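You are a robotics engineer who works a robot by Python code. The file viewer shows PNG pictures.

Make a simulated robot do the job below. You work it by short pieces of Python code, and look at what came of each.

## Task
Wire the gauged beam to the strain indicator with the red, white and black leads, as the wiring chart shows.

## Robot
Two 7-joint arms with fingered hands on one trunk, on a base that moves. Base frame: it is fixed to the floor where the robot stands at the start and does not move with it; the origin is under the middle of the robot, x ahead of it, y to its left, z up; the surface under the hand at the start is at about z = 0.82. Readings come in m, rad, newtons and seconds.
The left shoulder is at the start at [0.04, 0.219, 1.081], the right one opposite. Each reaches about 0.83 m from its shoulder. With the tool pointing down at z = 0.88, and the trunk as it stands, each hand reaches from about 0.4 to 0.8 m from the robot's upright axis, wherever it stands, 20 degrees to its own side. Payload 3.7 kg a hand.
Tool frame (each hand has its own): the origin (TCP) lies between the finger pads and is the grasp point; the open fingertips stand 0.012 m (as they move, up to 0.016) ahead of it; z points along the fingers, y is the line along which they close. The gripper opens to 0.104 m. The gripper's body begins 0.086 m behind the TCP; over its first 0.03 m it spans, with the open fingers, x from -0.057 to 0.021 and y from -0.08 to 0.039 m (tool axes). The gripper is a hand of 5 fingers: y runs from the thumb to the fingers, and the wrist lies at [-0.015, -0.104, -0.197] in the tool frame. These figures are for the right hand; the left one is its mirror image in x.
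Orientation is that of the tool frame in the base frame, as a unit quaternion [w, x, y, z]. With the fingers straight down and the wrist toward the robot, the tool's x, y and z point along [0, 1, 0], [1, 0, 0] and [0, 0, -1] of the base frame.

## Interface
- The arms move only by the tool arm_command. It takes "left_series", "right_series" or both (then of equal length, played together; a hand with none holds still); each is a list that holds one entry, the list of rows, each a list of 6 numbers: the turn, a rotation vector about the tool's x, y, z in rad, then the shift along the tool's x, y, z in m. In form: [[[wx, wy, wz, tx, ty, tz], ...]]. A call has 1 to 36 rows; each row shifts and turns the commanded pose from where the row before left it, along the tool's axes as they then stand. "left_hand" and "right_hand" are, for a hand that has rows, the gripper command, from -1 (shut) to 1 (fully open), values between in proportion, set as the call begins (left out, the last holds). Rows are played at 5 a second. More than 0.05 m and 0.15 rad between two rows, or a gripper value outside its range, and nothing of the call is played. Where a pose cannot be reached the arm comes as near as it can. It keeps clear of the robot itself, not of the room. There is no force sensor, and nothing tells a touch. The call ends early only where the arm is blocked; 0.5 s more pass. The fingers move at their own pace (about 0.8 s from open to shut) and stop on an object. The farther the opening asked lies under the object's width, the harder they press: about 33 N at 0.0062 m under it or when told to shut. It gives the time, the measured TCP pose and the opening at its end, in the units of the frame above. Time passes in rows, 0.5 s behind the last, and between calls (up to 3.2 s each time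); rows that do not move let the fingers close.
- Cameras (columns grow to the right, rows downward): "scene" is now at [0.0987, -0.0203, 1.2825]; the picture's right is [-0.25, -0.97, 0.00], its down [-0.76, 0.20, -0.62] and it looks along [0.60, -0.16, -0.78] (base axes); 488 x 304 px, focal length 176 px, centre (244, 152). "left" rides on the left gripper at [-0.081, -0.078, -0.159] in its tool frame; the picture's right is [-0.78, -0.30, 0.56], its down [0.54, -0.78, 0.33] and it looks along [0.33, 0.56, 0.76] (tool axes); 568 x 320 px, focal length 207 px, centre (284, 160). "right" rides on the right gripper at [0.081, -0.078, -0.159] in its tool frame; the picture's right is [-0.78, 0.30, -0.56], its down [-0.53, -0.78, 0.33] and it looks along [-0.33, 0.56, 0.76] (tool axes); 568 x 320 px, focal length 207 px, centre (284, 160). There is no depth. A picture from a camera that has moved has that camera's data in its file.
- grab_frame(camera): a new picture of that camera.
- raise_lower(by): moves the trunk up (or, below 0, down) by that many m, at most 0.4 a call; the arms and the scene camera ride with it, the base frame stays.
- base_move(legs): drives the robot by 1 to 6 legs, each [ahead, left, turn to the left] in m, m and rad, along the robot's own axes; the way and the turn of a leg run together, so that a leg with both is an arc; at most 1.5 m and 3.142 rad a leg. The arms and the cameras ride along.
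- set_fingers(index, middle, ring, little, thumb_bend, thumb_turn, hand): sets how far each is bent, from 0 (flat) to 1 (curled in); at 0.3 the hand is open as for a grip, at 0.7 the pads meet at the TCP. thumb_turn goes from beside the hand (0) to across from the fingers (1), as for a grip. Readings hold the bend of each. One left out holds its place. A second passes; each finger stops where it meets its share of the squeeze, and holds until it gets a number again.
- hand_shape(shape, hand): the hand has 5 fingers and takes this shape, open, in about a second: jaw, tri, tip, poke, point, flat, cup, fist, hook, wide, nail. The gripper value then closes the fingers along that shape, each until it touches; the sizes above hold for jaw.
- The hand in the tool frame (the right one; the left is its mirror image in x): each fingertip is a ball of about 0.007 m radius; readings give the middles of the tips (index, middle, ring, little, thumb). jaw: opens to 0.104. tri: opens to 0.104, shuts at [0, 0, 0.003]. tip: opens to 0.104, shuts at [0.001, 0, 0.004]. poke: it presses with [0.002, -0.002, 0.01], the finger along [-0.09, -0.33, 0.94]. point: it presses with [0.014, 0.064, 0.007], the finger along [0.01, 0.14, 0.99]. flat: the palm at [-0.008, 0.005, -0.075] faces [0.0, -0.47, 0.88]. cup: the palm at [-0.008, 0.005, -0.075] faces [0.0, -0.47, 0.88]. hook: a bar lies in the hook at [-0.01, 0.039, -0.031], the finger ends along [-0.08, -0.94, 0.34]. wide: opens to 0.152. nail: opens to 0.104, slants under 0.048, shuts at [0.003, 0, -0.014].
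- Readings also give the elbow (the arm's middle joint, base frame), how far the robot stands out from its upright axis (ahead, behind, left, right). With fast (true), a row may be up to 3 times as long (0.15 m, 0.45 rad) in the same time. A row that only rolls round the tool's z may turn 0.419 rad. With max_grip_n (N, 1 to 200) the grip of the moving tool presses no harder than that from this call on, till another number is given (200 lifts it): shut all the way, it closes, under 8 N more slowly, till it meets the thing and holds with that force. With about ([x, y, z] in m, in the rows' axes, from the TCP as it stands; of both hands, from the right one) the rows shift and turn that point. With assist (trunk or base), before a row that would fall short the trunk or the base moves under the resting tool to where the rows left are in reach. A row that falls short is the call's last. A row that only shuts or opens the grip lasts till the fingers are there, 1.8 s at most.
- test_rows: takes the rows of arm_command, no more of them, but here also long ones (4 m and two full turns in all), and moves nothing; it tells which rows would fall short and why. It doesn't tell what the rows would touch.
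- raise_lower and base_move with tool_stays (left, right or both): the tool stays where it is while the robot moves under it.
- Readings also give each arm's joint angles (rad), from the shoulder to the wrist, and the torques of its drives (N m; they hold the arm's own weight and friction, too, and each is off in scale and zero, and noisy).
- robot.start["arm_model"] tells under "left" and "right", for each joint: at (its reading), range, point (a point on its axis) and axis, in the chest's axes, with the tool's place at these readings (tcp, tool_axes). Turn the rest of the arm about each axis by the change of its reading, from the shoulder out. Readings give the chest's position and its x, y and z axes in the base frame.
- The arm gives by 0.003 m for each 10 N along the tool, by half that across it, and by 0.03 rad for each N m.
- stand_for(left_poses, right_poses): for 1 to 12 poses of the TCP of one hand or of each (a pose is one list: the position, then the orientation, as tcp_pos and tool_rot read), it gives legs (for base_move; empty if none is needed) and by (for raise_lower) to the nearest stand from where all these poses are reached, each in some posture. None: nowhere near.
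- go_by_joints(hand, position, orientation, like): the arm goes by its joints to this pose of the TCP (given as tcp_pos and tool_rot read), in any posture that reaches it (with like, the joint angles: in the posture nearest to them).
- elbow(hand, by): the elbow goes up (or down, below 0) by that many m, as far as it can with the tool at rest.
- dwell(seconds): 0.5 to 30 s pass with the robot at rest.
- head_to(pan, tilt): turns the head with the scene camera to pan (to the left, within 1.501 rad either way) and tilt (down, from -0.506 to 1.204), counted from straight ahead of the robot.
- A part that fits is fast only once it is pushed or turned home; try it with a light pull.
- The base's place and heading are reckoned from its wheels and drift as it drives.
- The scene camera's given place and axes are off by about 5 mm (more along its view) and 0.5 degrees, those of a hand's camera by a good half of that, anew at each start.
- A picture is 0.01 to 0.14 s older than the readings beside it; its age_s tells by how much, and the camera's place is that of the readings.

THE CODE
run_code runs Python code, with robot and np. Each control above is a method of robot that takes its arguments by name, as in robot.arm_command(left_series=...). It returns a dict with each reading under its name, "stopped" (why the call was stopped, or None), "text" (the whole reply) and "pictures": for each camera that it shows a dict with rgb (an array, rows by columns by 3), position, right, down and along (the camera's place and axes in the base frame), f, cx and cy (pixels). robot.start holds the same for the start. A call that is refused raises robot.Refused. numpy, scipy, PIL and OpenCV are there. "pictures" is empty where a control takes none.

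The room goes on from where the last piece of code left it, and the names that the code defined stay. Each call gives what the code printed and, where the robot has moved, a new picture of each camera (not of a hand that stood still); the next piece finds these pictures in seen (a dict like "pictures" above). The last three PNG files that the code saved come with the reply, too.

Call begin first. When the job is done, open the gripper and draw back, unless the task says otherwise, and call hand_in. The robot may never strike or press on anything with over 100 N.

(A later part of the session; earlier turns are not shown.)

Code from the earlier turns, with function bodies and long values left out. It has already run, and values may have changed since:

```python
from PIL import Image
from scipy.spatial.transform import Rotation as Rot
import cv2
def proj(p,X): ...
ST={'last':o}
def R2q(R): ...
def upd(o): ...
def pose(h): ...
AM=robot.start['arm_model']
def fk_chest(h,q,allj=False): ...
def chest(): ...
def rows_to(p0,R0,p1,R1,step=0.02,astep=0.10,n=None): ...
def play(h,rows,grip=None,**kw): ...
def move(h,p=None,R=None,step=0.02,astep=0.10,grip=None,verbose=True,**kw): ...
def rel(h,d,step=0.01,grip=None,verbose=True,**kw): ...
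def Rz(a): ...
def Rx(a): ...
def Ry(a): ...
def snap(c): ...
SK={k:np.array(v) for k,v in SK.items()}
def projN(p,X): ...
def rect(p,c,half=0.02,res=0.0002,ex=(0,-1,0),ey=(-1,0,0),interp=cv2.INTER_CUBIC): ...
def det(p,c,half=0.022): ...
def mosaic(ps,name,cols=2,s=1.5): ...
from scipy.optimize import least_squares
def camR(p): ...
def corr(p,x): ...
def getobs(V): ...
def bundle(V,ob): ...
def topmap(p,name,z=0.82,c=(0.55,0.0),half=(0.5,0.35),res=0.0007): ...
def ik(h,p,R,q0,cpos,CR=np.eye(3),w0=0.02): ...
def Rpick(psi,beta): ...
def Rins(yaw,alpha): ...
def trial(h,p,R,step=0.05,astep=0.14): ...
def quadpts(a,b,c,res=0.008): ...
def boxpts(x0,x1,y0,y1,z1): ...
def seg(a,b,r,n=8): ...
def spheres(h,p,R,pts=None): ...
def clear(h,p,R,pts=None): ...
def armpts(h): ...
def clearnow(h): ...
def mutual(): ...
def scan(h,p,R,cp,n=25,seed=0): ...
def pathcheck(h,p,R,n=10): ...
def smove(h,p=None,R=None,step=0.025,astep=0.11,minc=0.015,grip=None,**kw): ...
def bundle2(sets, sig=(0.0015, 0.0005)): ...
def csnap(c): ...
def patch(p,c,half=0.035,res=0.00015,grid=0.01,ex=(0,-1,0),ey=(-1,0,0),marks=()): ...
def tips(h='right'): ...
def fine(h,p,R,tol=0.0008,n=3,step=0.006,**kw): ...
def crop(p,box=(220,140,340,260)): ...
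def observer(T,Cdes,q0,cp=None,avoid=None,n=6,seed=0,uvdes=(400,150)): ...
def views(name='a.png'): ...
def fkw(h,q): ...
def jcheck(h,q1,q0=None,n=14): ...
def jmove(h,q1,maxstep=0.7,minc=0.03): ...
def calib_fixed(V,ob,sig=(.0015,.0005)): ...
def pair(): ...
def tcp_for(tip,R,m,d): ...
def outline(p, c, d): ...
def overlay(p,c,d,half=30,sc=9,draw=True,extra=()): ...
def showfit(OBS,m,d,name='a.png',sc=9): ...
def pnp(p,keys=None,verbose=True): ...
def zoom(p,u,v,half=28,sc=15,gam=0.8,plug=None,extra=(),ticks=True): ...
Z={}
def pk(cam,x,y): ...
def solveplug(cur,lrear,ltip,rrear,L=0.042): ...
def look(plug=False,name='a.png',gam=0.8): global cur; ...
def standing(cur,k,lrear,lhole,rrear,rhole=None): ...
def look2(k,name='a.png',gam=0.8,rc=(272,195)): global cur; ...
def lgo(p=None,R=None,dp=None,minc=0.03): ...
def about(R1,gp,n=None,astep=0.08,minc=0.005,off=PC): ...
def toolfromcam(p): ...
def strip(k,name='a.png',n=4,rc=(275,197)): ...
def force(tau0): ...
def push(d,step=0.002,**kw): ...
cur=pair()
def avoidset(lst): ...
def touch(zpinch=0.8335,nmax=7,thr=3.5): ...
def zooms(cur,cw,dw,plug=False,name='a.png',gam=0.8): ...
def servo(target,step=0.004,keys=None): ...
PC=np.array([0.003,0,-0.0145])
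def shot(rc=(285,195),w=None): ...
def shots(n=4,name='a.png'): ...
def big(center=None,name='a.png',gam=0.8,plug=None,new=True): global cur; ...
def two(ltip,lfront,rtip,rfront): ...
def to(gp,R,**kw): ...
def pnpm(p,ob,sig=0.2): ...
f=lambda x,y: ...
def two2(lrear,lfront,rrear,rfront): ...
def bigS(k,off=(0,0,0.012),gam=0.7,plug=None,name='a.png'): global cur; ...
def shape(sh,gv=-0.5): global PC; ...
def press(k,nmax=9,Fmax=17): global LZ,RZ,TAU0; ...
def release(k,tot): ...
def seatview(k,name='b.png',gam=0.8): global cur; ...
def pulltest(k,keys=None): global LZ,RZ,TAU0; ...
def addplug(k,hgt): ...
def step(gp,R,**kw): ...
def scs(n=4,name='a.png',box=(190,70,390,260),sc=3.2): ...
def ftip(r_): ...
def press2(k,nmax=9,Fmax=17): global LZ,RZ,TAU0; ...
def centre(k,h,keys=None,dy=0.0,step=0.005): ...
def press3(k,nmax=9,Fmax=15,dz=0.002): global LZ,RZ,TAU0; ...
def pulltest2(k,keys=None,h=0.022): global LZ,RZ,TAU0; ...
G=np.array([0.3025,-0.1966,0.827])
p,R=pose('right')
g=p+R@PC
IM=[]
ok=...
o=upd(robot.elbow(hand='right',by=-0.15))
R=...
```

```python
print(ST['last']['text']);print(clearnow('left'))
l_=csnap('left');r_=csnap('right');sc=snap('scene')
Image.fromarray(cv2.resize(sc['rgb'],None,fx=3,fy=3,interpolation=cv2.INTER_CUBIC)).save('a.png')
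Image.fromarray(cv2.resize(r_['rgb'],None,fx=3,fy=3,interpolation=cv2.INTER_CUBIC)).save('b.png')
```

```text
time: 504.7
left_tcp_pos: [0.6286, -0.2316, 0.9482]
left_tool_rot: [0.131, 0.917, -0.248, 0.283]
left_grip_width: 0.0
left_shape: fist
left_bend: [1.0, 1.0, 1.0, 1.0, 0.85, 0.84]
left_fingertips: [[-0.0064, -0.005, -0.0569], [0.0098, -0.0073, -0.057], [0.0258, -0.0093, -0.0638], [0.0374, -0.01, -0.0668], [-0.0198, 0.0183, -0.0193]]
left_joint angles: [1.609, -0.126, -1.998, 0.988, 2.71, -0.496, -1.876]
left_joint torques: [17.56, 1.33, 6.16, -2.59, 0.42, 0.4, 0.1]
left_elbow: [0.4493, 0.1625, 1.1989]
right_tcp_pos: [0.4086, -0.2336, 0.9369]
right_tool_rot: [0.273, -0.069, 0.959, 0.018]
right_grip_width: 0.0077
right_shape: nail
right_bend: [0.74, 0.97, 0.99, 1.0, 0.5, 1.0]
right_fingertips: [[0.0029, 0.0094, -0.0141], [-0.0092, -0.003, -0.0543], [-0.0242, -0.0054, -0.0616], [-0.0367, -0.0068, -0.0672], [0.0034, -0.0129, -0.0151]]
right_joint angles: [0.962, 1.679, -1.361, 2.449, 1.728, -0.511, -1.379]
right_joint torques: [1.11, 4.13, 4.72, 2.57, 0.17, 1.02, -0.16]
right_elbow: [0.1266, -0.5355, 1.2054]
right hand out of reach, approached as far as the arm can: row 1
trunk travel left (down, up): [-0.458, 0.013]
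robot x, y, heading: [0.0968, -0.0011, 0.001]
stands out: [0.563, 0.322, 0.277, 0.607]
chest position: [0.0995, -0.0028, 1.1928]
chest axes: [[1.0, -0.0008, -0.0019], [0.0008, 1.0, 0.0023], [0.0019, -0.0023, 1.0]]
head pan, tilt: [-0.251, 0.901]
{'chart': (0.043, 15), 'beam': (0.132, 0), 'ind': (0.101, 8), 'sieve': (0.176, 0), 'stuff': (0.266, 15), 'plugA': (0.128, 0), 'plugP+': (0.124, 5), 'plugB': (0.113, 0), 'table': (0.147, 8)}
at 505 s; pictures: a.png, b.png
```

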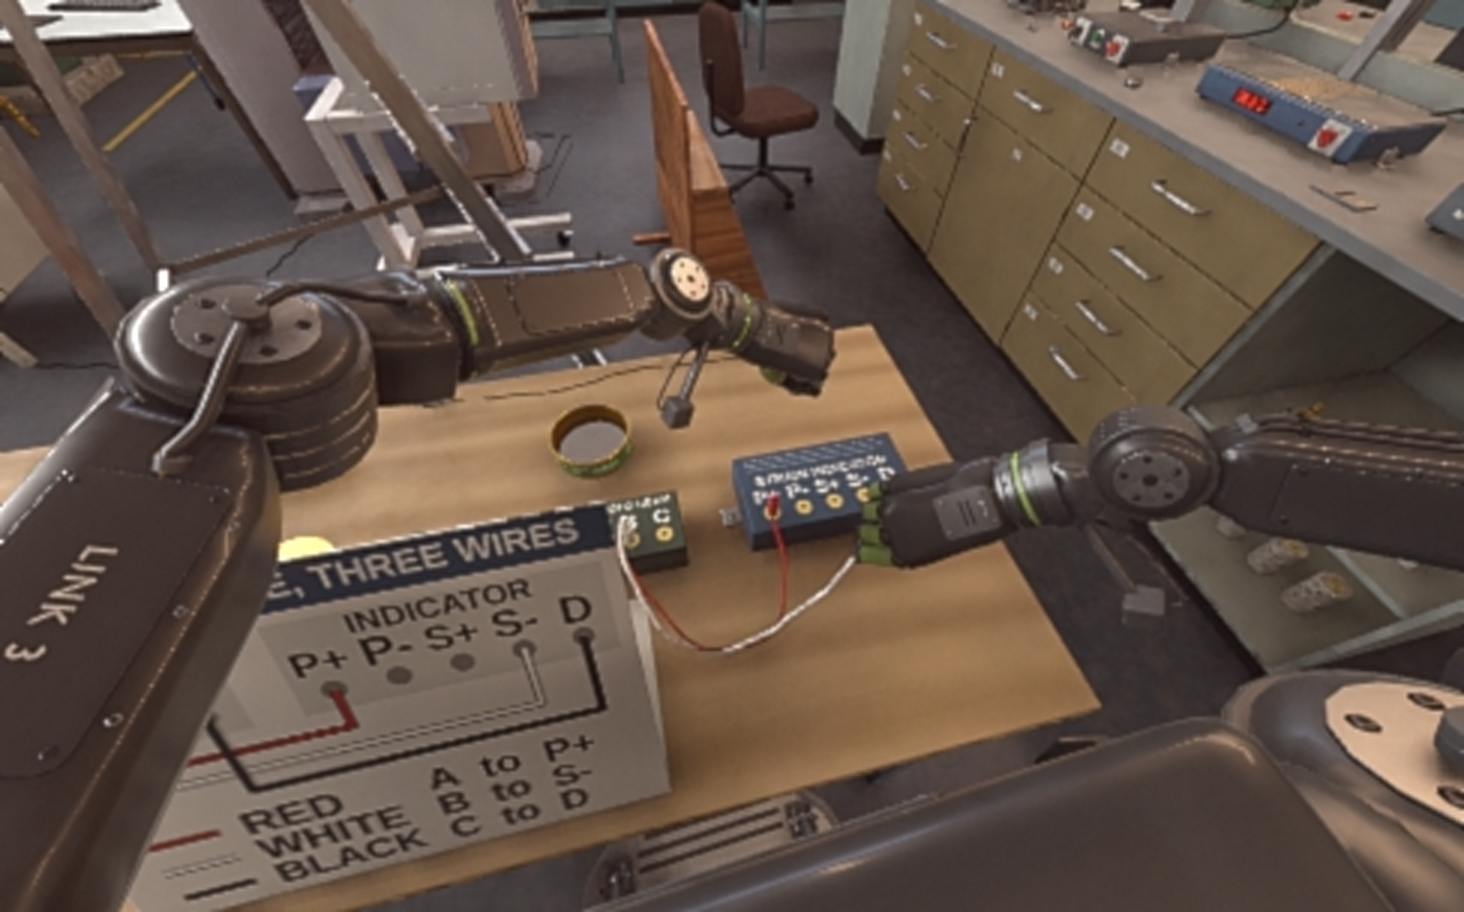

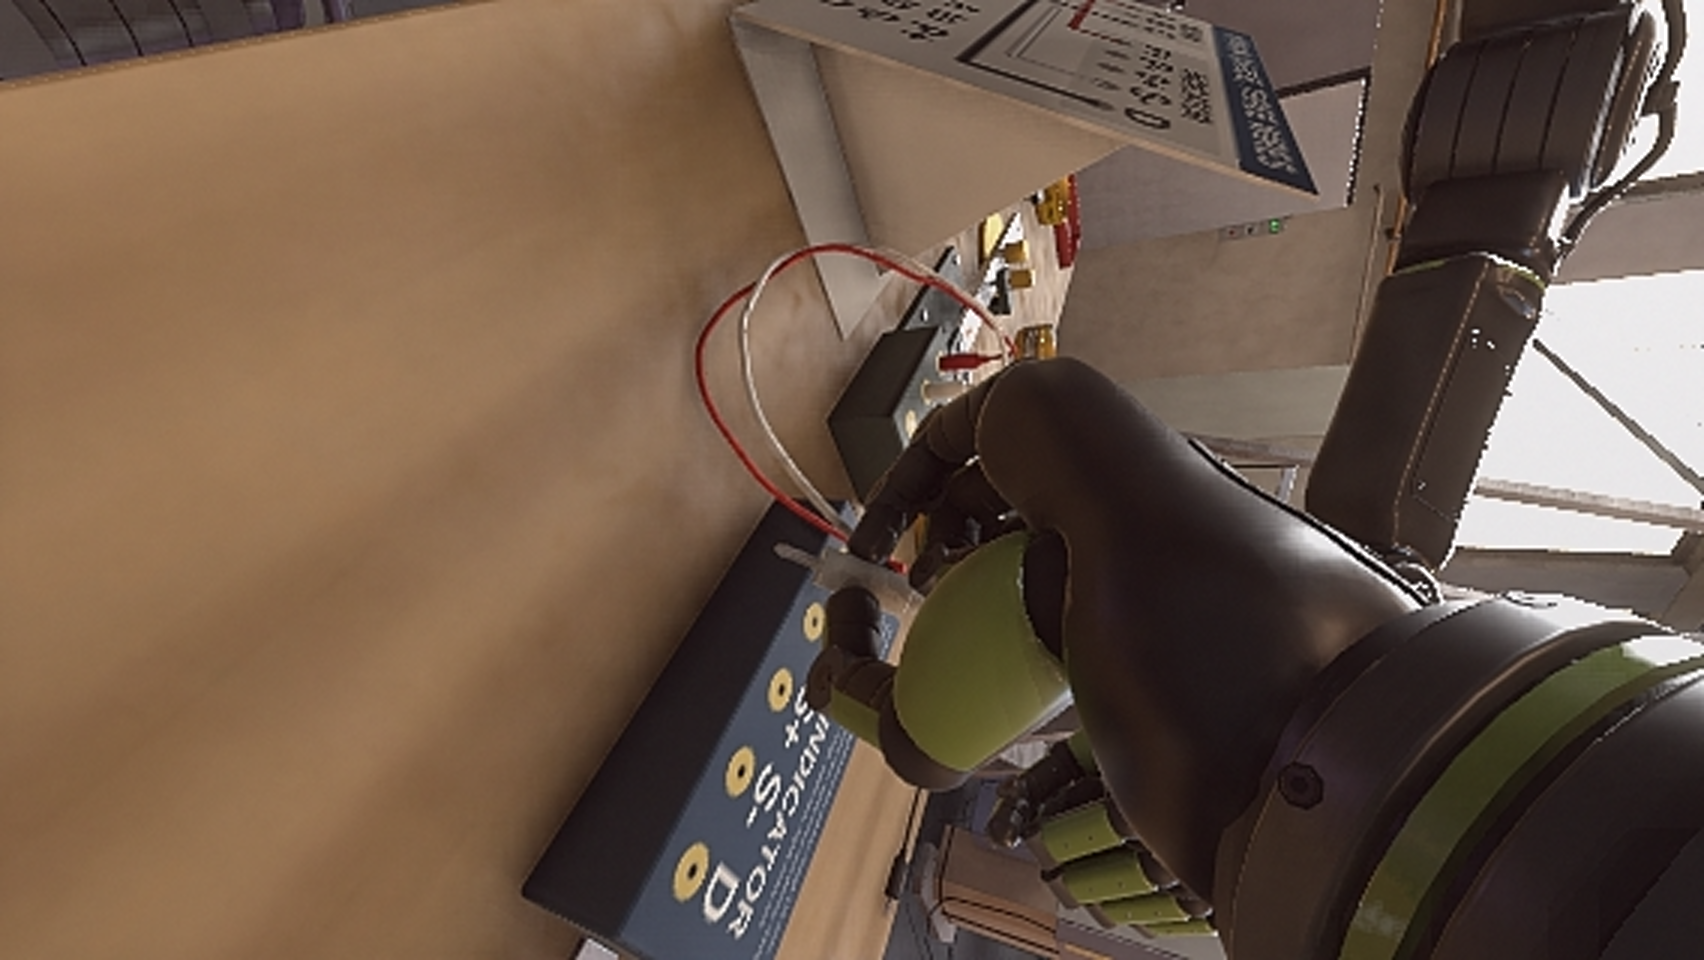

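```python
def plan(h,p1,R1,qdes,n=6):
    p0,R0=pose(h);q0=np.array(ST['last'][h+'_joint angles']);c,CR=chest();rv=Rot.from_matrix(R0.T@R1).as_rotvec()
    q1,e,pts,mg=ik(h,p1,R1,np.array(qdes),c,CR);out=[];qp=q0
    for t in np.linspace(0,1,n+1)[1:]:
        pt=p0+(p1-p0)*t;Rt=R0@Rot.from_rotvec(rv*t).as_matrix()
        q,e,pts,mg=ik(h,pt,Rt,q0+(q1-q0)*t,c,CR)
        pm,Rm,_=fkw(h,(q+qp)/2);w=jcheck(h,q,qp,n=4)
        print(round(t,2),np.round(q,2),round(e,4),round(mg,2),'dq %.2f'%np.abs(q-qp).max(),'elb',np.round(pts[3],2),'middev %.4f'%np.linalg.norm(pm-(pt-(p1-p0)/n/2)),{k:v[0] for k,v in w.items() if v[0]<0.06});out.append((pt,Rt,q));qp=q
    return out
R1=Rpick(18,68);PL=plan('right',np.array([0.485,-0.265,0.945])-R1@PC,R1,[-0.3,0.8,0.1,2.0,1.9,-0.85,-2.6])
```

```text
0.17 [ 0.72  1.71 -1.18  2.42  1.89 -0.39 -1.64] 0.0003 0.1 dq 0.27 elb [ 0.13 -0.54  1.22] middev 0.0013 {}
0.33 [ 0.57  1.72 -1.08  2.37  2.16 -0.29 -2.03] 0.001 0.14 dq 0.38 elb [ 0.13 -0.54  1.22] middev 0.0017 {}
0.5 [ 0.54  1.71 -1.1   2.32  2.54 -0.26 -2.51] 0.0021 0.19 dq 0.49 elb [ 0.13 -0.54  1.22] middev 0.0014 {}
0.67 [-0.53  0.97  0.36  2.26  1.79 -0.84 -2.04] 0.0003 0.25 dq 1.45 elb [ 0.07 -0.49  1.03] middev 0.0953 {}
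0.83 [-0.49  0.94  0.32  2.19  1.88 -0.83 -2.25] 0.0002 0.32 dq 0.20 elb [ 0.07 -0.48  1.02] middev 0.0002 {}
1.0 [-0.42  0.87  0.3   2.11  1.95 -0.87 -2.43] 0.0 0.4 dq 0.18 elb [ 0.07 -0.47  1.  ] middev 0.0005 {}
at 505 s; pictures: none, as the robot has not moved
```

```python
def ike(h,p,R,q0,ez,c,CR):
    lo,hi=np.array(AM[h]['range']).T
    pc=CR.T@(np.array(p)-c)-np.array([0.0035,0,-0.0024]);Rc=CR.T@R
    def f(q):
        tp,TR,pts,_=fk_chest(h,q,True)
        return np.r_[(tp-pc)*30,Rot.from_matrix(Rc.T@TR).as_rotvec()*6,((c+CR@pts[3])[2]-ez)*3,0.005*(q-q0)]
    r_=least_squares(f,np.clip(q0,lo+.03,hi-.03),bounds=(lo+.02,hi-.02),max_nfev=100);q=r_.x
    return q,np.linalg.norm(r_.fun[:6])/3,np.min(np.minimum(q-lo,hi-q))
def plane(h,p1,R1,ez1,n=6):
    p0,R0=pose(h);qp=np.array(ST['last'][h+'_joint angles']);c,CR=chest();rv=Rot.from_matrix(R0.T@R1).as_rotvec();ez0=fkw(h,qp)[2][3][2];out=[]
    for t in np.linspace(0,1,n+1)[1:]:
        pt=p0+(p1-p0)*t;Rt=R0@Rot.from_rotvec(rv*t).as_matrix()
        q,e,mg=ike(h,pt,Rt,qp,ez0+(ez1-ez0)*t,c,CR)
        pm,Rm,_=fkw(h,(q+qp)/2);w=jcheck(h,q,qp,n=4)
        print(round(t,2),np.round(q,2),round(e,4),round(mg,2),'dq %.2f'%np.abs(q-qp).max(),'elb',np.round(fkw(h,q)[2][3],2),'middev %.4f'%np.linalg.norm(pm-(pt-(p1-p0)/n/2)),{k:v[0] for k,v in w.items() if v[0]<0.06});out.append((pt,Rt,q));qp=q
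    return out
R1=Rpick(20,55);PL=plane('right',np.array([0.475,-0.26,0.95])-R1@PC,R1,1.04,n=6)
```

```text
0.17 [ 1.81  1.71 -2.17  2.41  1.77 -0.58 -1.52] 0.0 0.1 dq 0.85 elb [ 0.12 -0.54  1.17] middev 0.0045 {}
0.33 [ 2.22  1.77 -2.53  2.37  1.8  -0.64 -1.65] 0.0 0.03 dq 0.41 elb [ 0.11 -0.53  1.15] middev 0.0027 {}
0.5 [ 2.21  1.76 -2.55  2.32  1.91 -0.6  -1.83] 0.0052 0.02 dq 0.18 elb [ 0.11 -0.53  1.15] middev 0.0004 {}
0.67 [ 2.19  1.74 -2.55  2.27  2.06 -0.56 -2.04] 0.0099 0.02 dq 0.21 elb [ 0.12 -0.54  1.15] middev 0.0009 {}
0.83 [ 2.16  1.7  -2.55  2.21  2.24 -0.52 -2.28] 0.0136 0.02 dq 0.24 elb [ 0.12 -0.54  1.16] middev 0.0013 {}
1.0 [ 2.12  1.66 -2.55  2.16  2.45 -0.5  -2.54] 0.0162 0.02 dq 0.26 elb [ 0.13 -0.54  1.17] middev 0.0016 {}
at 505 s; pictures: none, as the robot has not moved
```

```python
def ikq(h,p,R,q0,j,val,c,CR):
    lo,hi=np.array(AM[h]['range']).T
    pc=CR.T@(np.array(p)-c)-np.array([0.0035,0,-0.0024]);Rc=CR.T@R
    def f(q):
        tp,TR=fk_chest(h,q)
        return np.r_[(tp-pc)*30,Rot.from_matrix(Rc.T@TR).as_rotvec()*6,(q[j]-val)*1,0.005*(q-q0)]
    r_=least_squares(f,np.clip(q0,lo+.03,hi-.03),bounds=(lo+.02,hi-.02),max_nfev=100);q=r_.x
    return q,np.linalg.norm(r_.fun[:6])/3,np.min(np.minimum(q-lo,hi-q))
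c,CR=chest()
for gp,R in (([0.40,-0.235,0.95],Rpick(8,32)),([0.46,-0.255,0.95],Rpick(20,40)),([0.485,-0.265,0.94],Rpick(20,50))):
    q=np.array(ST['last']['right_joint angles']);p=np.array(gp)-R@PC;print(gp)
    for v in np.arange(0.96,-0.7,-0.2):
        q,e,mg=ikq('right',p,R,q,0,v,c,CR);print('  ',np.round(q,2),round(e,4),round(mg,2),np.round(fkw('right',q)[2][3],3))
```

```text
[0.4, -0.235, 0.95]
   [ 0.96  1.69 -1.35  2.45  1.75 -0.51 -1.39] 0.0 0.06 [ 0.128 -0.539  1.204]
   [ 0.76  1.7  -1.16  2.45  1.76 -0.49 -1.4 ] 0.0 0.06 [ 0.131 -0.538  1.211]
   [ 0.56  1.71 -0.98  2.45  1.78 -0.45 -1.41] 0.0 0.06 [ 0.134 -0.538  1.22 ]
   [ 0.36  1.74 -0.8   2.45  1.81 -0.41 -1.44] 0.0 0.06 [ 0.139 -0.537  1.231]
   [ 0.16  1.78 -0.63  2.45  1.87 -0.35 -1.48] 0.0 0.06 [ 0.147 -0.534  1.246]
   [-0.04  1.86 -0.48  2.45  2.01 -0.26 -1.6 ] 0.0 0.06 [ 0.161 -0.528  1.271]
   [-0.24  2.02 -0.37  2.45  2.76 -0.13 -2.31] 0.0001 0.06 [ 0.189 -0.511  1.312]
   [-0.28  2.03 -0.34  2.45  2.84 -0.11 -2.38] 0.0223 0.02 [ 0.195 -0.508  1.316]
   [-0.3   2.04 -0.32  2.45  2.84 -0.1  -2.37] 0.0443 0.02 [ 0.199 -0.507  1.317]
[0.46, -0.255, 0.95]
   [ 0.96  1.57 -1.29  2.17  2.19 -0.64 -2.03] 0.0 0.34 [ 0.159 -0.538  1.183]
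   [ 0.76  1.57 -1.09  2.17  2.19 -0.65 -2.03] 0.0 0.34 [ 0.159 -0.538  1.183]
   [ 0.56  1.57 -0.89  2.17  2.18 -0.65 -2.03] 0.0 0.34 [ 0.159 -0.538  1.183]
   [ 0.36  1.57 -0.69  2.17  2.18 -0.65 -2.03] 0.0 0.34 [ 0.159 -0.538  1.182]
   [ 0.16  1.56 -0.49  2.17  2.18 -0.65 -2.03] 0.0 0.34 [ 0.159 -0.538  1.182]
   [-0.04  1.56 -0.29  2.17  2.18 -0.65 -2.02] 0.0 0.34 [ 0.159 -0.538  1.181]
   [-0.24  1.54 -0.07  2.17  2.15 -0.67 -2.  ] 0.0 0.34 [ 0.156 -0.538  1.174]
   [-0.44  1.6   0.09  2.17  2.23 -0.62 -2.06] 0.0 0.34 [ 0.162 -0.538  1.191]
   [-0.64  1.58  0.3   2.17  2.2  -0.64 -2.04] 0.0 0.34 [ 0.16  -0.538  1.186]
[0.485, -0.265, 0.94]
   [ 0.96  1.56 -1.39  2.09  2.46 -0.52 -2.47] 0.0 0.4 [ 0.161 -0.538  1.18 ]
   [ 0.76  1.56 -1.19  2.09  2.45 -0.53 -2.46] 0.0 0.41 [ 0.161 -0.538  1.179]
   [ 0.56  1.56 -0.99  2.09  2.45 -0.53 -2.46] 0.0 0.42 [ 0.16  -0.538  1.178]
   [ 0.36  1.55 -0.78  2.09  2.44 -0.53 -2.45] 0.0 0.42 [ 0.16  -0.538  1.177]
   [ 0.16  1.55 -0.58  2.09  2.43 -0.54 -2.44] 0.0 0.42 [ 0.159 -0.538  1.176]
   [-0.04  1.54 -0.37  2.09  2.41 -0.54 -2.43] 0.0 0.42 [ 0.158 -0.538  1.173]
   [-0.24  1.5  -0.15  2.09  2.34 -0.57 -2.37] 0.0 0.42 [ 0.153 -0.537  1.162]
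   [-0.49  1.65 -0.    2.1   2.65 -0.47 -2.63] 0.0237 0.22 [ 0.17  -0.537  1.204]
   [-0.64  1.63  0.17  2.09  2.59 -0.49 -2.58] 0.0 0.28 [ 0.169 -0.538  1.196]
at 505 s; pictures: none, as the robot has not moved
```

```python
ok=step([0.465,-0.258,0.955],Rpick(20,42),step=0.015,astep=0.08)
c,CR=chest();p,R=pose('right');q=np.array(ST['last']['right_joint angles']);print(c)
PL=[]
for v in np.linspace(q[0],-0.1,4)[1:]:
    q,e,mg=ikq('right',p,R,q,0,v,c,CR);PL.append(q);print('  ',np.round(q,2),round(e,4),round(mg,2),np.round(fkw('right',q)[2][3],3))
for v in (1.42,1.25,1.1,0.95):
    q,e,mg=ikq('right',p,R,q,1,v,c,CR);PL.append(q);print('  ',np.round(q,2),round(e,4),round(mg,2),np.round(fkw('right',q)[2][3],3),'mid',np.round(np.linalg.norm(fkw('right',(q+PL[-2])/2)[0]-p),4))
```

```text
right at [ 0.4767 -0.2538  0.9472] err mm [0.5 0.1 1. ] ang 0.0068 w 0.0077 q [1.005, 1.566, -1.356, 2.155, 2.222, -0.609, -2.1]
t 506.2 w 0.0077 [0.0029, 0.0094, -0.0141] [0.0034, -0.0129, -0.0151]
[ 0.0989 -0.0027  1.2001]
   [ 0.64  1.57 -0.99  2.16  2.23 -0.61 -2.1 ] 0.0 0.36 [ 0.158 -0.538  1.19 ]
   [ 0.27  1.57 -0.62  2.16  2.22 -0.61 -2.1 ] 0.0 0.36 [ 0.158 -0.538  1.19 ]
   [-0.1   1.57 -0.25  2.16  2.22 -0.62 -2.1 ] 0.0 0.36 [ 0.158 -0.538  1.189]
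   [-0.29  1.42  0.04  2.16  2.05 -0.75 -1.96] 0.0 0.36 [ 0.145 -0.535  1.147] mid 0.0042
   [-0.24  1.25  0.1   2.16  1.9  -0.92 -1.87] 0.0 0.36 [ 0.135 -0.523  1.097] mid 0.001
   [-0.2   1.1   0.15  2.16  1.8  -1.08 -1.81] 0.0 0.36 [ 0.131 -0.505  1.055] mid 0.0005
   [-0.15  0.95  0.2   2.16  1.71 -1.24 -1.78] 0.0 0.36 [ 0.132 -0.481  1.015] mid 0.0003
at 507 s; pictures: scene, right
```

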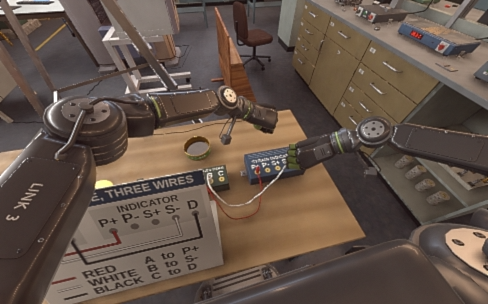

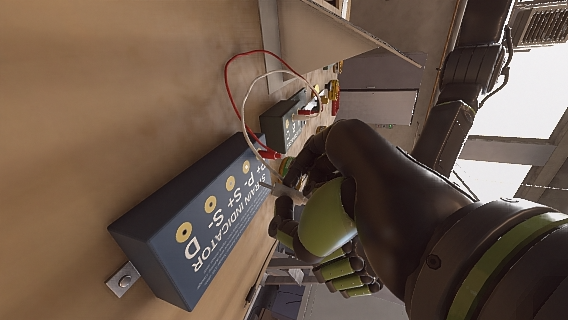

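```python
for q in (PL[1],PL[2],PL[3],PL[4],PL[6]):
    try: o=upd(robot.go_by_joints(hand='right',position=list(map(float,p)),orientation=R2q(R),like=list(map(float,q))))
    except robot.Refused as e: print('refused',e);break
    dq=np.abs(np.array(o['right_joint angles'])-q).max()
    print(o['time'],o['right_joint angles'],'dq %.2f'%dq,o['right_tcp_pos'],o['right_elbow'],o['chest position'],o['right_grip_width'],clearnow('left')['chart'])
    if dq>0.45 or clearnow('left')['chart'][0]<0.025: break
shot(rc=(285,192));shots(2)
```

```text
508.3 [1.004, 1.567, -1.358, 2.157, 2.22, -0.607, -2.1] dq 0.74 [0.4774, -0.254, 0.9478] [0.1577, -0.5365, 1.1978] [0.0991, -0.0027, 1.2001] 0.0077 (0.046, 15)
t 508.3 w 0.0077 [0.0029, 0.0094, -0.0141] [0.0034, -0.0129, -0.0151]
at 508 s; pictures: scene, a.png
```

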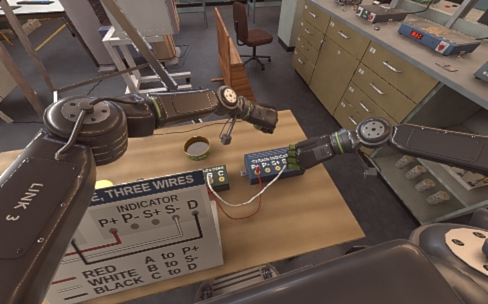

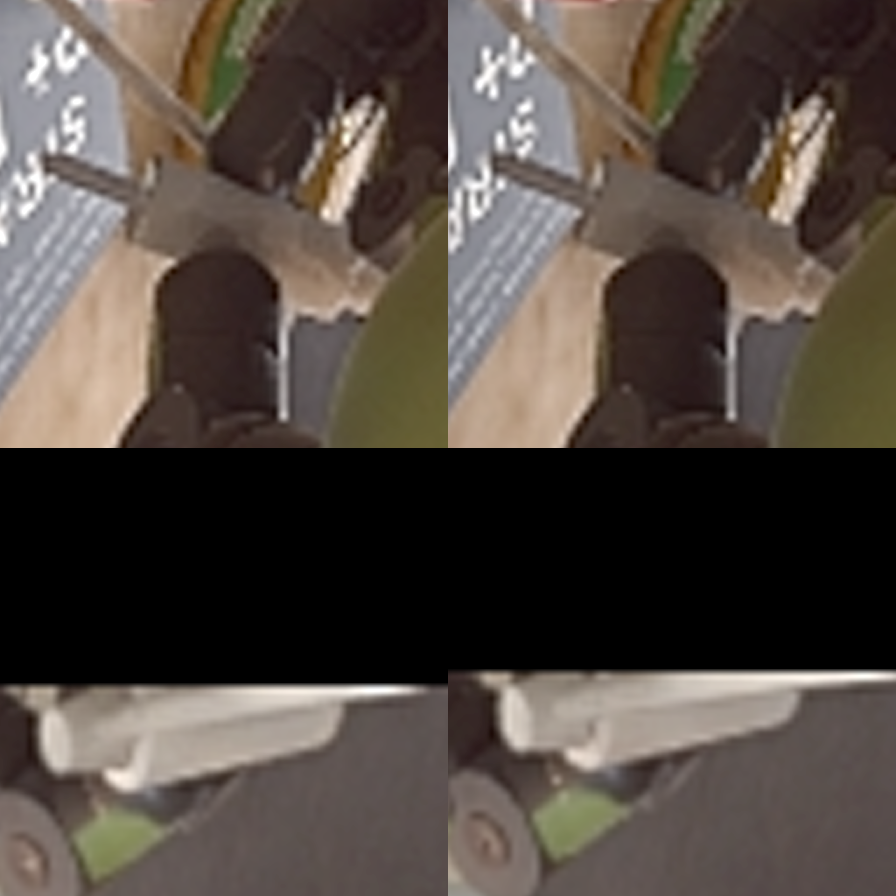

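```python
q0=np.array(ST['last']['right_joint angles']);c,CR=chest()
for q in (PL[4],PL[6]):
    print([np.round((fkw('right',q0+(q-q0)*t)[0]-fkw('right',q0)[0])*1000) for t in (0.25,0.5,0.75)],jcheck('right',q))
for gp,R in (([0.48,-0.21,0.96],Rpick(20,42)),([0.49,-0.22,0.96],Rpick(10,35)),([0.49,-0.24,0.95],Rpick(5,35))):
    w,q=pathcheck('right',np.array(gp)-R@PC,R);print(gp,np.round(q,2),{k:v for k,v in w.items() if v[0]<0.07})
    for v in (0.7,0.4,0.1,-0.1,-0.2):
        q,e,mg=ikq('right',np.array(gp)-R@PC,R,q,0,v,c,CR);print('  ',np.round(q,2),round(e,4),round(mg,2),np.round(fkw('right',q)[2][3],3))
```

```text
[array([ 1., 25.,  3.]), array([ 1., 38.,  6.]), array([ 2., 31.,  6.])] {'chart': (0.213, 7, np.float64(0.5)), 'beam': (0.181, 7, np.float64(0.5)), 'ind': (0.094, 8, np.float64(0.0)), 'sieve': (0.278, 7, np.float64(0.5)), 'stuff': (0.493, 7, np.float64(0.57)), 'plugA': (0.242, 7, np.float64(0.57)), 'plugP+': (0.088, 7, np.float64(0.43)), 'plugB': (0.21, 7, np.float64(0.5)), 'table': (0.145, 8, np.float64(0.0)), 'other': (0.081, 0, np.float64(0.5))}
[array([-0., 48.,  9.]), array([ 1., 72., 18.]), array([ 5., 57., 18.])] {'chart': (0.182, 7, np.float64(0.5)), 'beam': (0.167, 7, np.float64(0.5)), 'ind': (0.094, 8, np.float64(0.0)), 'sieve': (0.266, 7, np.float64(0.57)), 'stuff': (0.466, 7, np.float64(0.5)), 'plugA': (0.219, 7, np.float64(0.5)), 'plugP+': (0.087, 7, np.float64(0.29)), 'plugB': (0.189, 7, np.float64(0.5)), 'table': (0.145, 8, np.float64(0.0)), 'other': (0.079, 0, np.float64(0.79))}
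[0.48, -0.21, 0.96] [ 1.05  1.43 -1.35  2.2   1.97 -0.58 -1.79] {'other': (0.067, 6)}
   [ 0.7   1.41 -0.97  2.2   1.92 -0.63 -1.75] 0.0 0.32 [ 0.191 -0.532  1.153]
   [ 0.4   1.36 -0.63  2.2   1.85 -0.71 -1.71] 0.0 0.32 [ 0.185 -0.528  1.131]
   [ 0.1   1.14 -0.2   2.2   1.69 -0.96 -1.65] 0.0 0.32 [ 0.173 -0.507  1.064]
   [ 0.04  0.89 -0.    2.2   1.57 -1.22 -1.63] 0.0129 0.31 [ 0.167 -0.467  0.998]
   [ 0.03  0.9  -0.    2.2   1.57 -1.21 -1.64] 0.0216 0.31 [ 0.166 -0.468  1.   ]
[0.49, -0.22, 0.96] [ 1.09  1.41 -1.35  2.2   1.76 -0.62 -1.39] {'other': (0.049, 6)}
   [ 0.7   1.38 -0.92  2.2   1.7  -0.7  -1.36] 0.0 0.31 [ 0.198 -0.529  1.147]
   [ 0.4   1.3  -0.56  2.2   1.65 -0.81 -1.35] 0.0 0.31 [ 0.192 -0.524  1.117]
   [ 0.12  0.82 -0.    2.2   1.42 -1.34 -1.37] 0.0015 0.31 [ 0.185 -0.452  0.985]
   [ 0.1   0.83 -0.    2.2   1.43 -1.32 -1.37] 0.018 0.31 [ 0.182 -0.455  0.987]
   [ 0.1   0.84 -0.    2.21  1.43 -1.31 -1.38] 0.0265 0.31 [ 0.18  -0.457  0.988]
[0.49, -0.24, 0.95] [ 1.06  1.46 -1.36  2.2   1.71 -0.55 -1.34] {'other': (0.052, 6)}
   [ 0.7   1.44 -0.98  2.2   1.68 -0.6  -1.33] 0.0 0.31 [ 0.185 -0.534  1.161]
   [ 0.4   1.4  -0.65  2.2   1.64 -0.67 -1.32] 0.0 0.31 [ 0.18  -0.532  1.143]
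   [ 0.1   1.25 -0.25  2.2   1.56 -0.85 -1.31] 0.0 0.31 [ 0.169 -0.52   1.094]
   [ 0.01  0.96 -0.    2.21  1.44 -1.15 -1.34] 0.0111 0.31 [ 0.161 -0.482  1.017]
   [-0.    0.98 -0.    2.21  1.45 -1.13 -1.34] 0.0206 0.31 [ 0.16  -0.483  1.02 ]
at 508 s; pictures: none, as the robot has not moved
```

```python
q=PL[5]
o=upd(robot.go_by_joints(hand='right',position=list(map(float,p)),orientation=R2q(R),like=list(map(float,q))))
print(o['time'],o['right_joint angles'],o['right_tcp_pos'],o['right_elbow'],o['chest position'],o['right_grip_width'],clearnow('left')['chart'])
shot(rc=(285,192));mosaic([zoom(a[2],285,192,30,10)[0] for a in IM[-2:]],'a.png',2,1)
R1=Rpick(18,68);trial('right',SK['S-']+[0,0,0.022]-R1@PC,R1)
```

```text
511.5 [-0.079, 0.777, 0.229, 2.258, 1.417, -1.384, -1.401] [0.4763, -0.253, 0.9473] [0.1434, -0.4432, 0.9774] [0.0995, -0.0024, 1.2017] 0.0046 (0.047, 15)
t 511.5 w 0.0046 [0.0031, 0.0088, -0.0126] [0.0019, -0.0131, -0.0149]
every row is in reach
right fingertips at the last pose, as now bent (base frame): [[0.493, -0.26, 0.892], [0.463, -0.283, 0.918], [0.463, -0.284, 0.936], [0.463, -0.287, 0.949], [0.499, -0.281, 0.893]]
at 512 s; pictures: scene, right, a.png
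```

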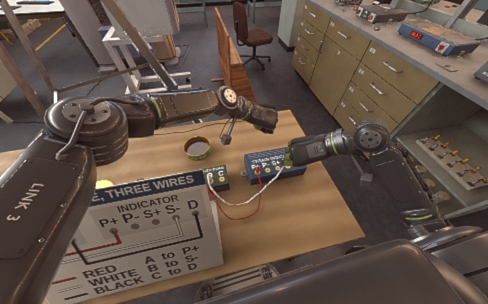

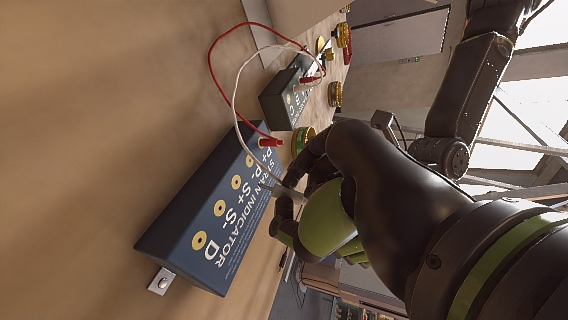

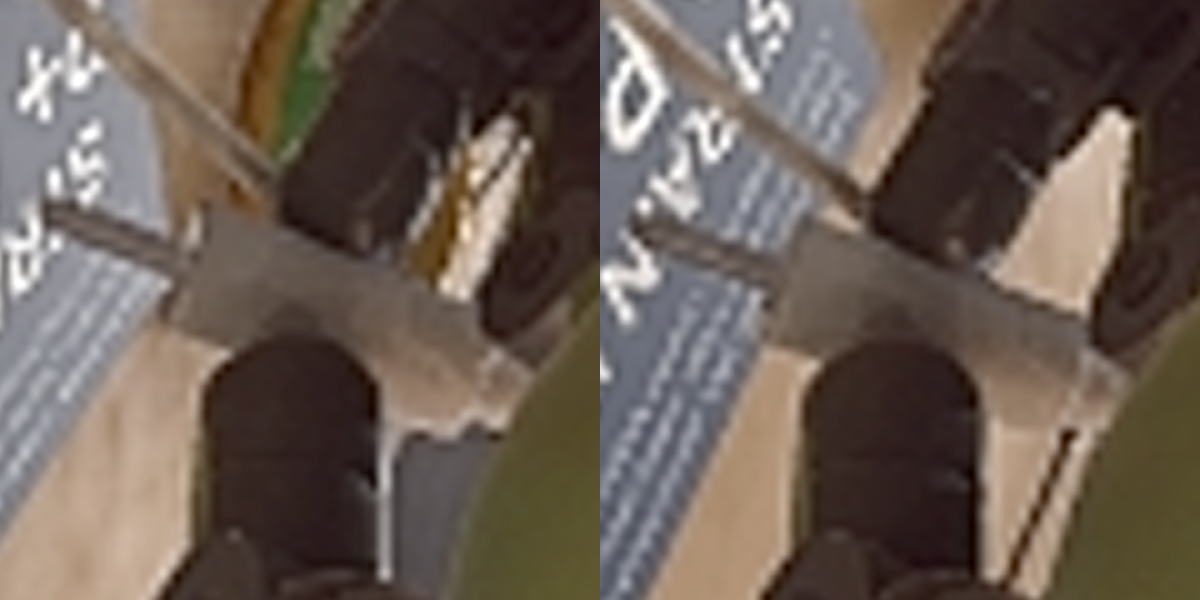

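```python
ok=step(SK['S-']+[0,0,0.07],Rpick(18,60),step=0.012,astep=0.08)
if ok: ok=step(SK['S-']+[0,0,0.047],Rpick(18,70),step=0.008,astep=0.06)
p,R=pose('right')
big(center=p+R@PC+[0,0,-0.014],gam=0.8)
```

```text
right at [ 0.5076 -0.2644  0.9362] err mm [ 0.1 -0.6  0.6] ang 0.0037 w 0.0046 q [-0.192, 0.613, 0.351, 2.068, 1.646, -1.269, -2.18]
t 513.4 w 0.0046 [0.0031, 0.0088, -0.0126] [0.0019, -0.0131, -0.0149]
right at [ 0.5081 -0.2647  0.9138] err mm [ 0.  -1.1 -1.3] ang 0.0033 w 0.0046 q [-0.258, 0.471, 0.377, 1.97, 1.716, -1.232, -2.529]
   near: {'ind': (0.042, 8), 'table': (0.047, 0)}
t 514.8 w 0.0046 [0.0031, 0.0088, -0.0126] [0.0019, -0.0131, -0.0149]
pnp ['P-', 'S+'] [-0.6 -0.3  0.7  0.   0.6  0.5]
pnp: no sockets
at 515 s; pictures: scene, right, a.png
```

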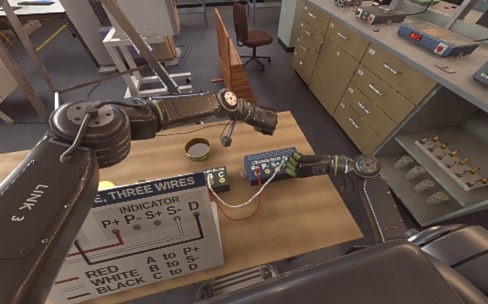

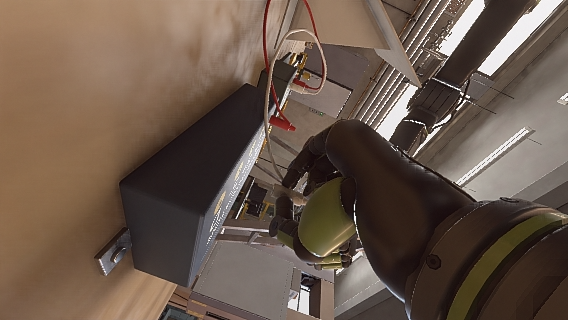

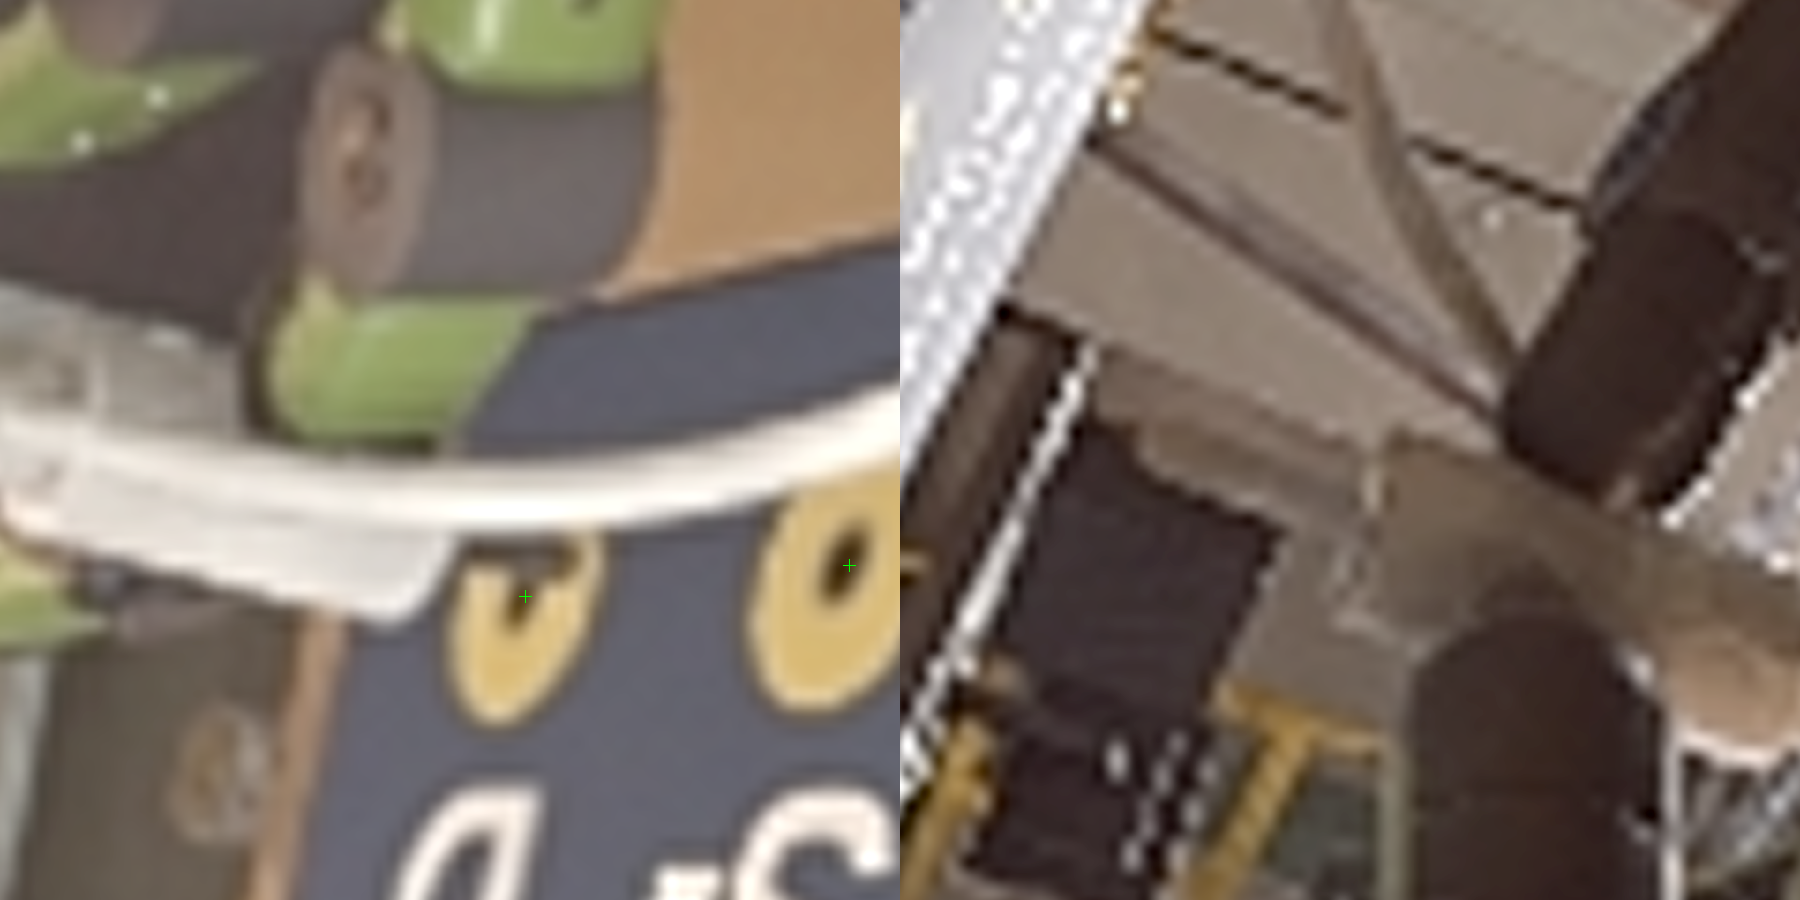

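```python
c_,d_,T_=two((580,562),(425,537),(1136,433),(1362,530))
print(T_-SK['S-'])
a,Z['l']=zoom(cur['l'],*proj(cur['l'],T_),half=37,sc=12,gam=0.8,plug=(c_,d_),extra=SK.values())
b,Z['r']=zoom(cur['r'],*proj(cur['r'],SK['S-']+[0,0,0.012]),half=55,sc=8,gam=0.7,plug=(c_,d_),extra=SK.values())
Image.fromarray(np.hstack([a[:880],b])).save('a.png')
```

```text
tip [ 0.4975 -0.2709  0.8897] [array([-0.1,  0. ]), array([-0. , -0.1])] front [ 0.4991 -0.269   0.9037] [array([-0.8,  0.3]), array([-0.3, -0.8])] L 0.0142 dir [-0.1144 -0.1335 -0.9844]
tool: centre [-0.0001 -0.0007 -0.0084] dir [ 0.9771 -0.0926  0.1915] pinch [ 0.0025 -0.0022 -0.0138]
[ 0.0033 -0.0027  0.0195]
at 515 s; pictures: a.png
```

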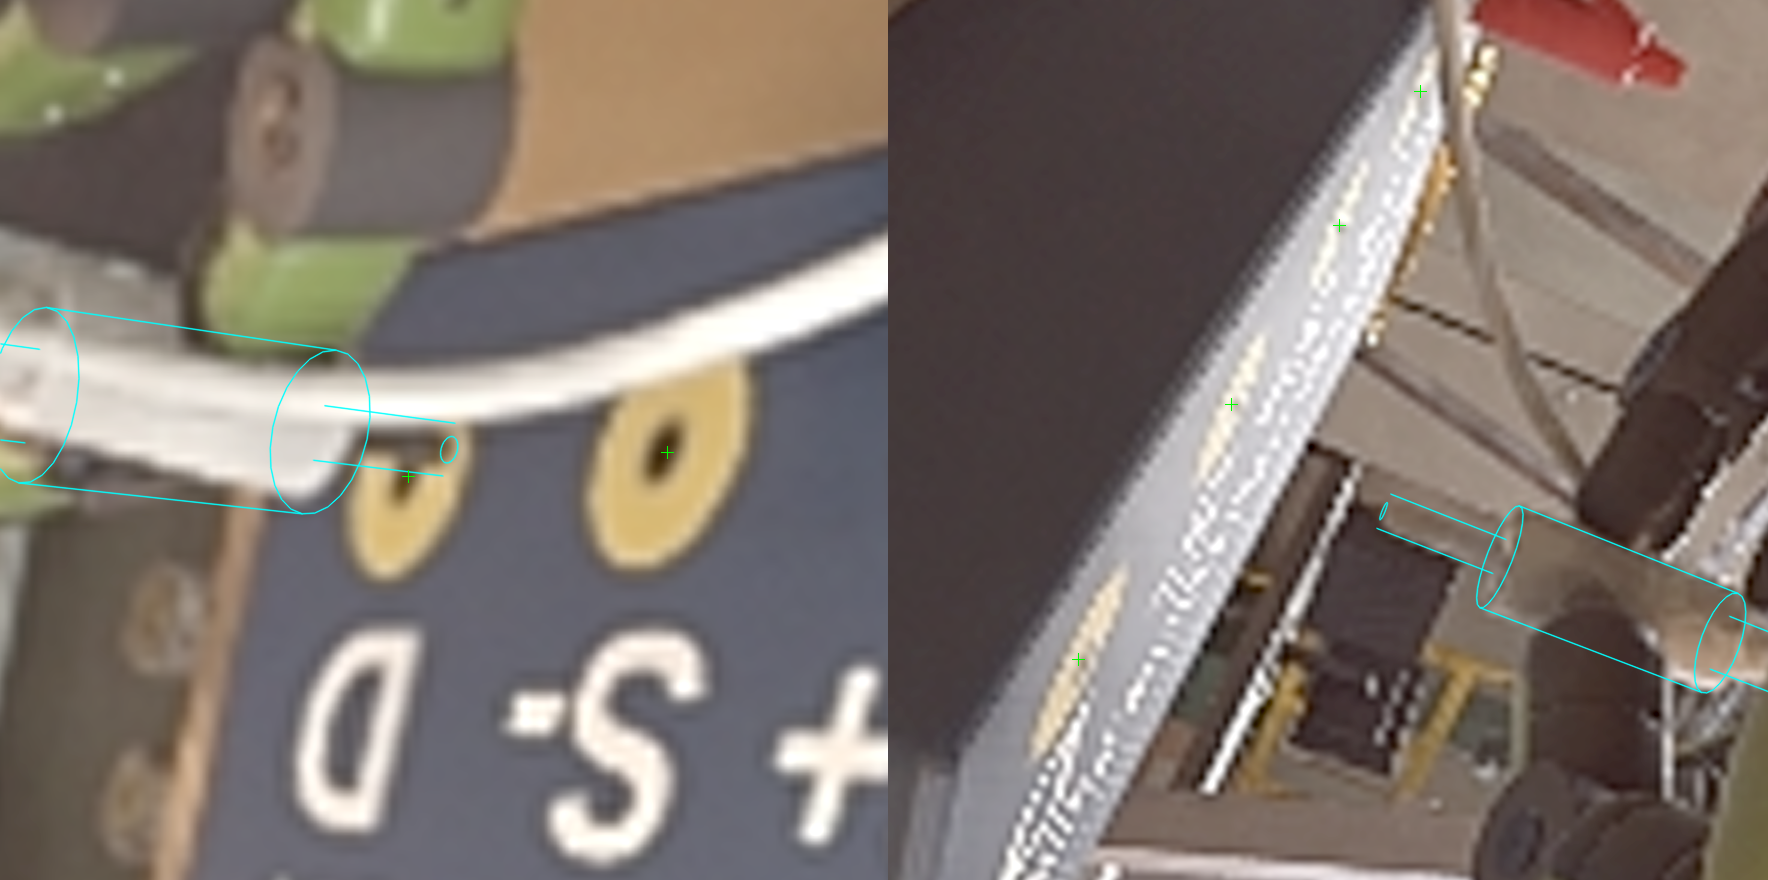

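```python
cur['l']=pnpm(cur['l'],[('S-',pk('l',661,450)),('D',pk('l',404,473))]+[(k,proj(cur['l'],SK[k])) for k in ('S+',)])
c_,d_,T_=two((450,450),(322,419),(1383+12,511),(1501+12,557))
print(T_-SK['S-'])
p,R=toolfromcam(cur['r']);mT=R.T@(c_-p);dT=R.T@d_
rel('right',SK['S-']+[0,0,0.007]-T_,step=0.004)
cur=pair();cur['l']=pnp(cur['l'],['P-','S+']);p,R=toolfromcam(cur['r'])
def look3(k,plug=None,gl=0.8,gr=0.7):
    a,Z['l']=zoom(cur['l'],*proj(cur['l'],SK[k]+[0,0,0.014]),half=30,sc=15,gam=gl,plug=plug,extra=SK.values())
    b,Z['r']=zoom(cur['r'],*proj(cur['r'],SK[k]+[0,0,0.016]),half=30,sc=15,gam=gr,plug=plug,extra=SK.values())
    Image.fromarray(np.hstack([a,b])).save('a.png')
look3('S-')
```

```text
pnpm [-1.   1.1  0.1  0.3 -0.4  0.7] [ 0.25  0.02  0.04  0.16 -0.23 -0.14]
tip [ 0.4977 -0.2705  0.8897] [array([-0.1,  0.1]), array([-0.1, -0.2])] front [ 0.4983 -0.2693  0.9035] [array([-0.5,  0.2]), array([-0.2, -0.5])] L 0.0138 dir [-0.0403 -0.0868 -0.9954]
tool: centre [ 0.0006 -0.0011 -0.0103] dir [ 0.9587 -0.0713  0.2752] pinch [ 0.0025 -0.0022 -0.0138]
[ 0.0036 -0.0024  0.0195]
right at [ 0.5051 -0.262   0.9029] moved mm [ -3.    2.7 -10.9] w 0.0046
pnp ['P-', 'S+'] [-0.3 -0.4  0.9  0.   0.6  0.5]
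at 516 s; pictures: scene, right, a.png
```

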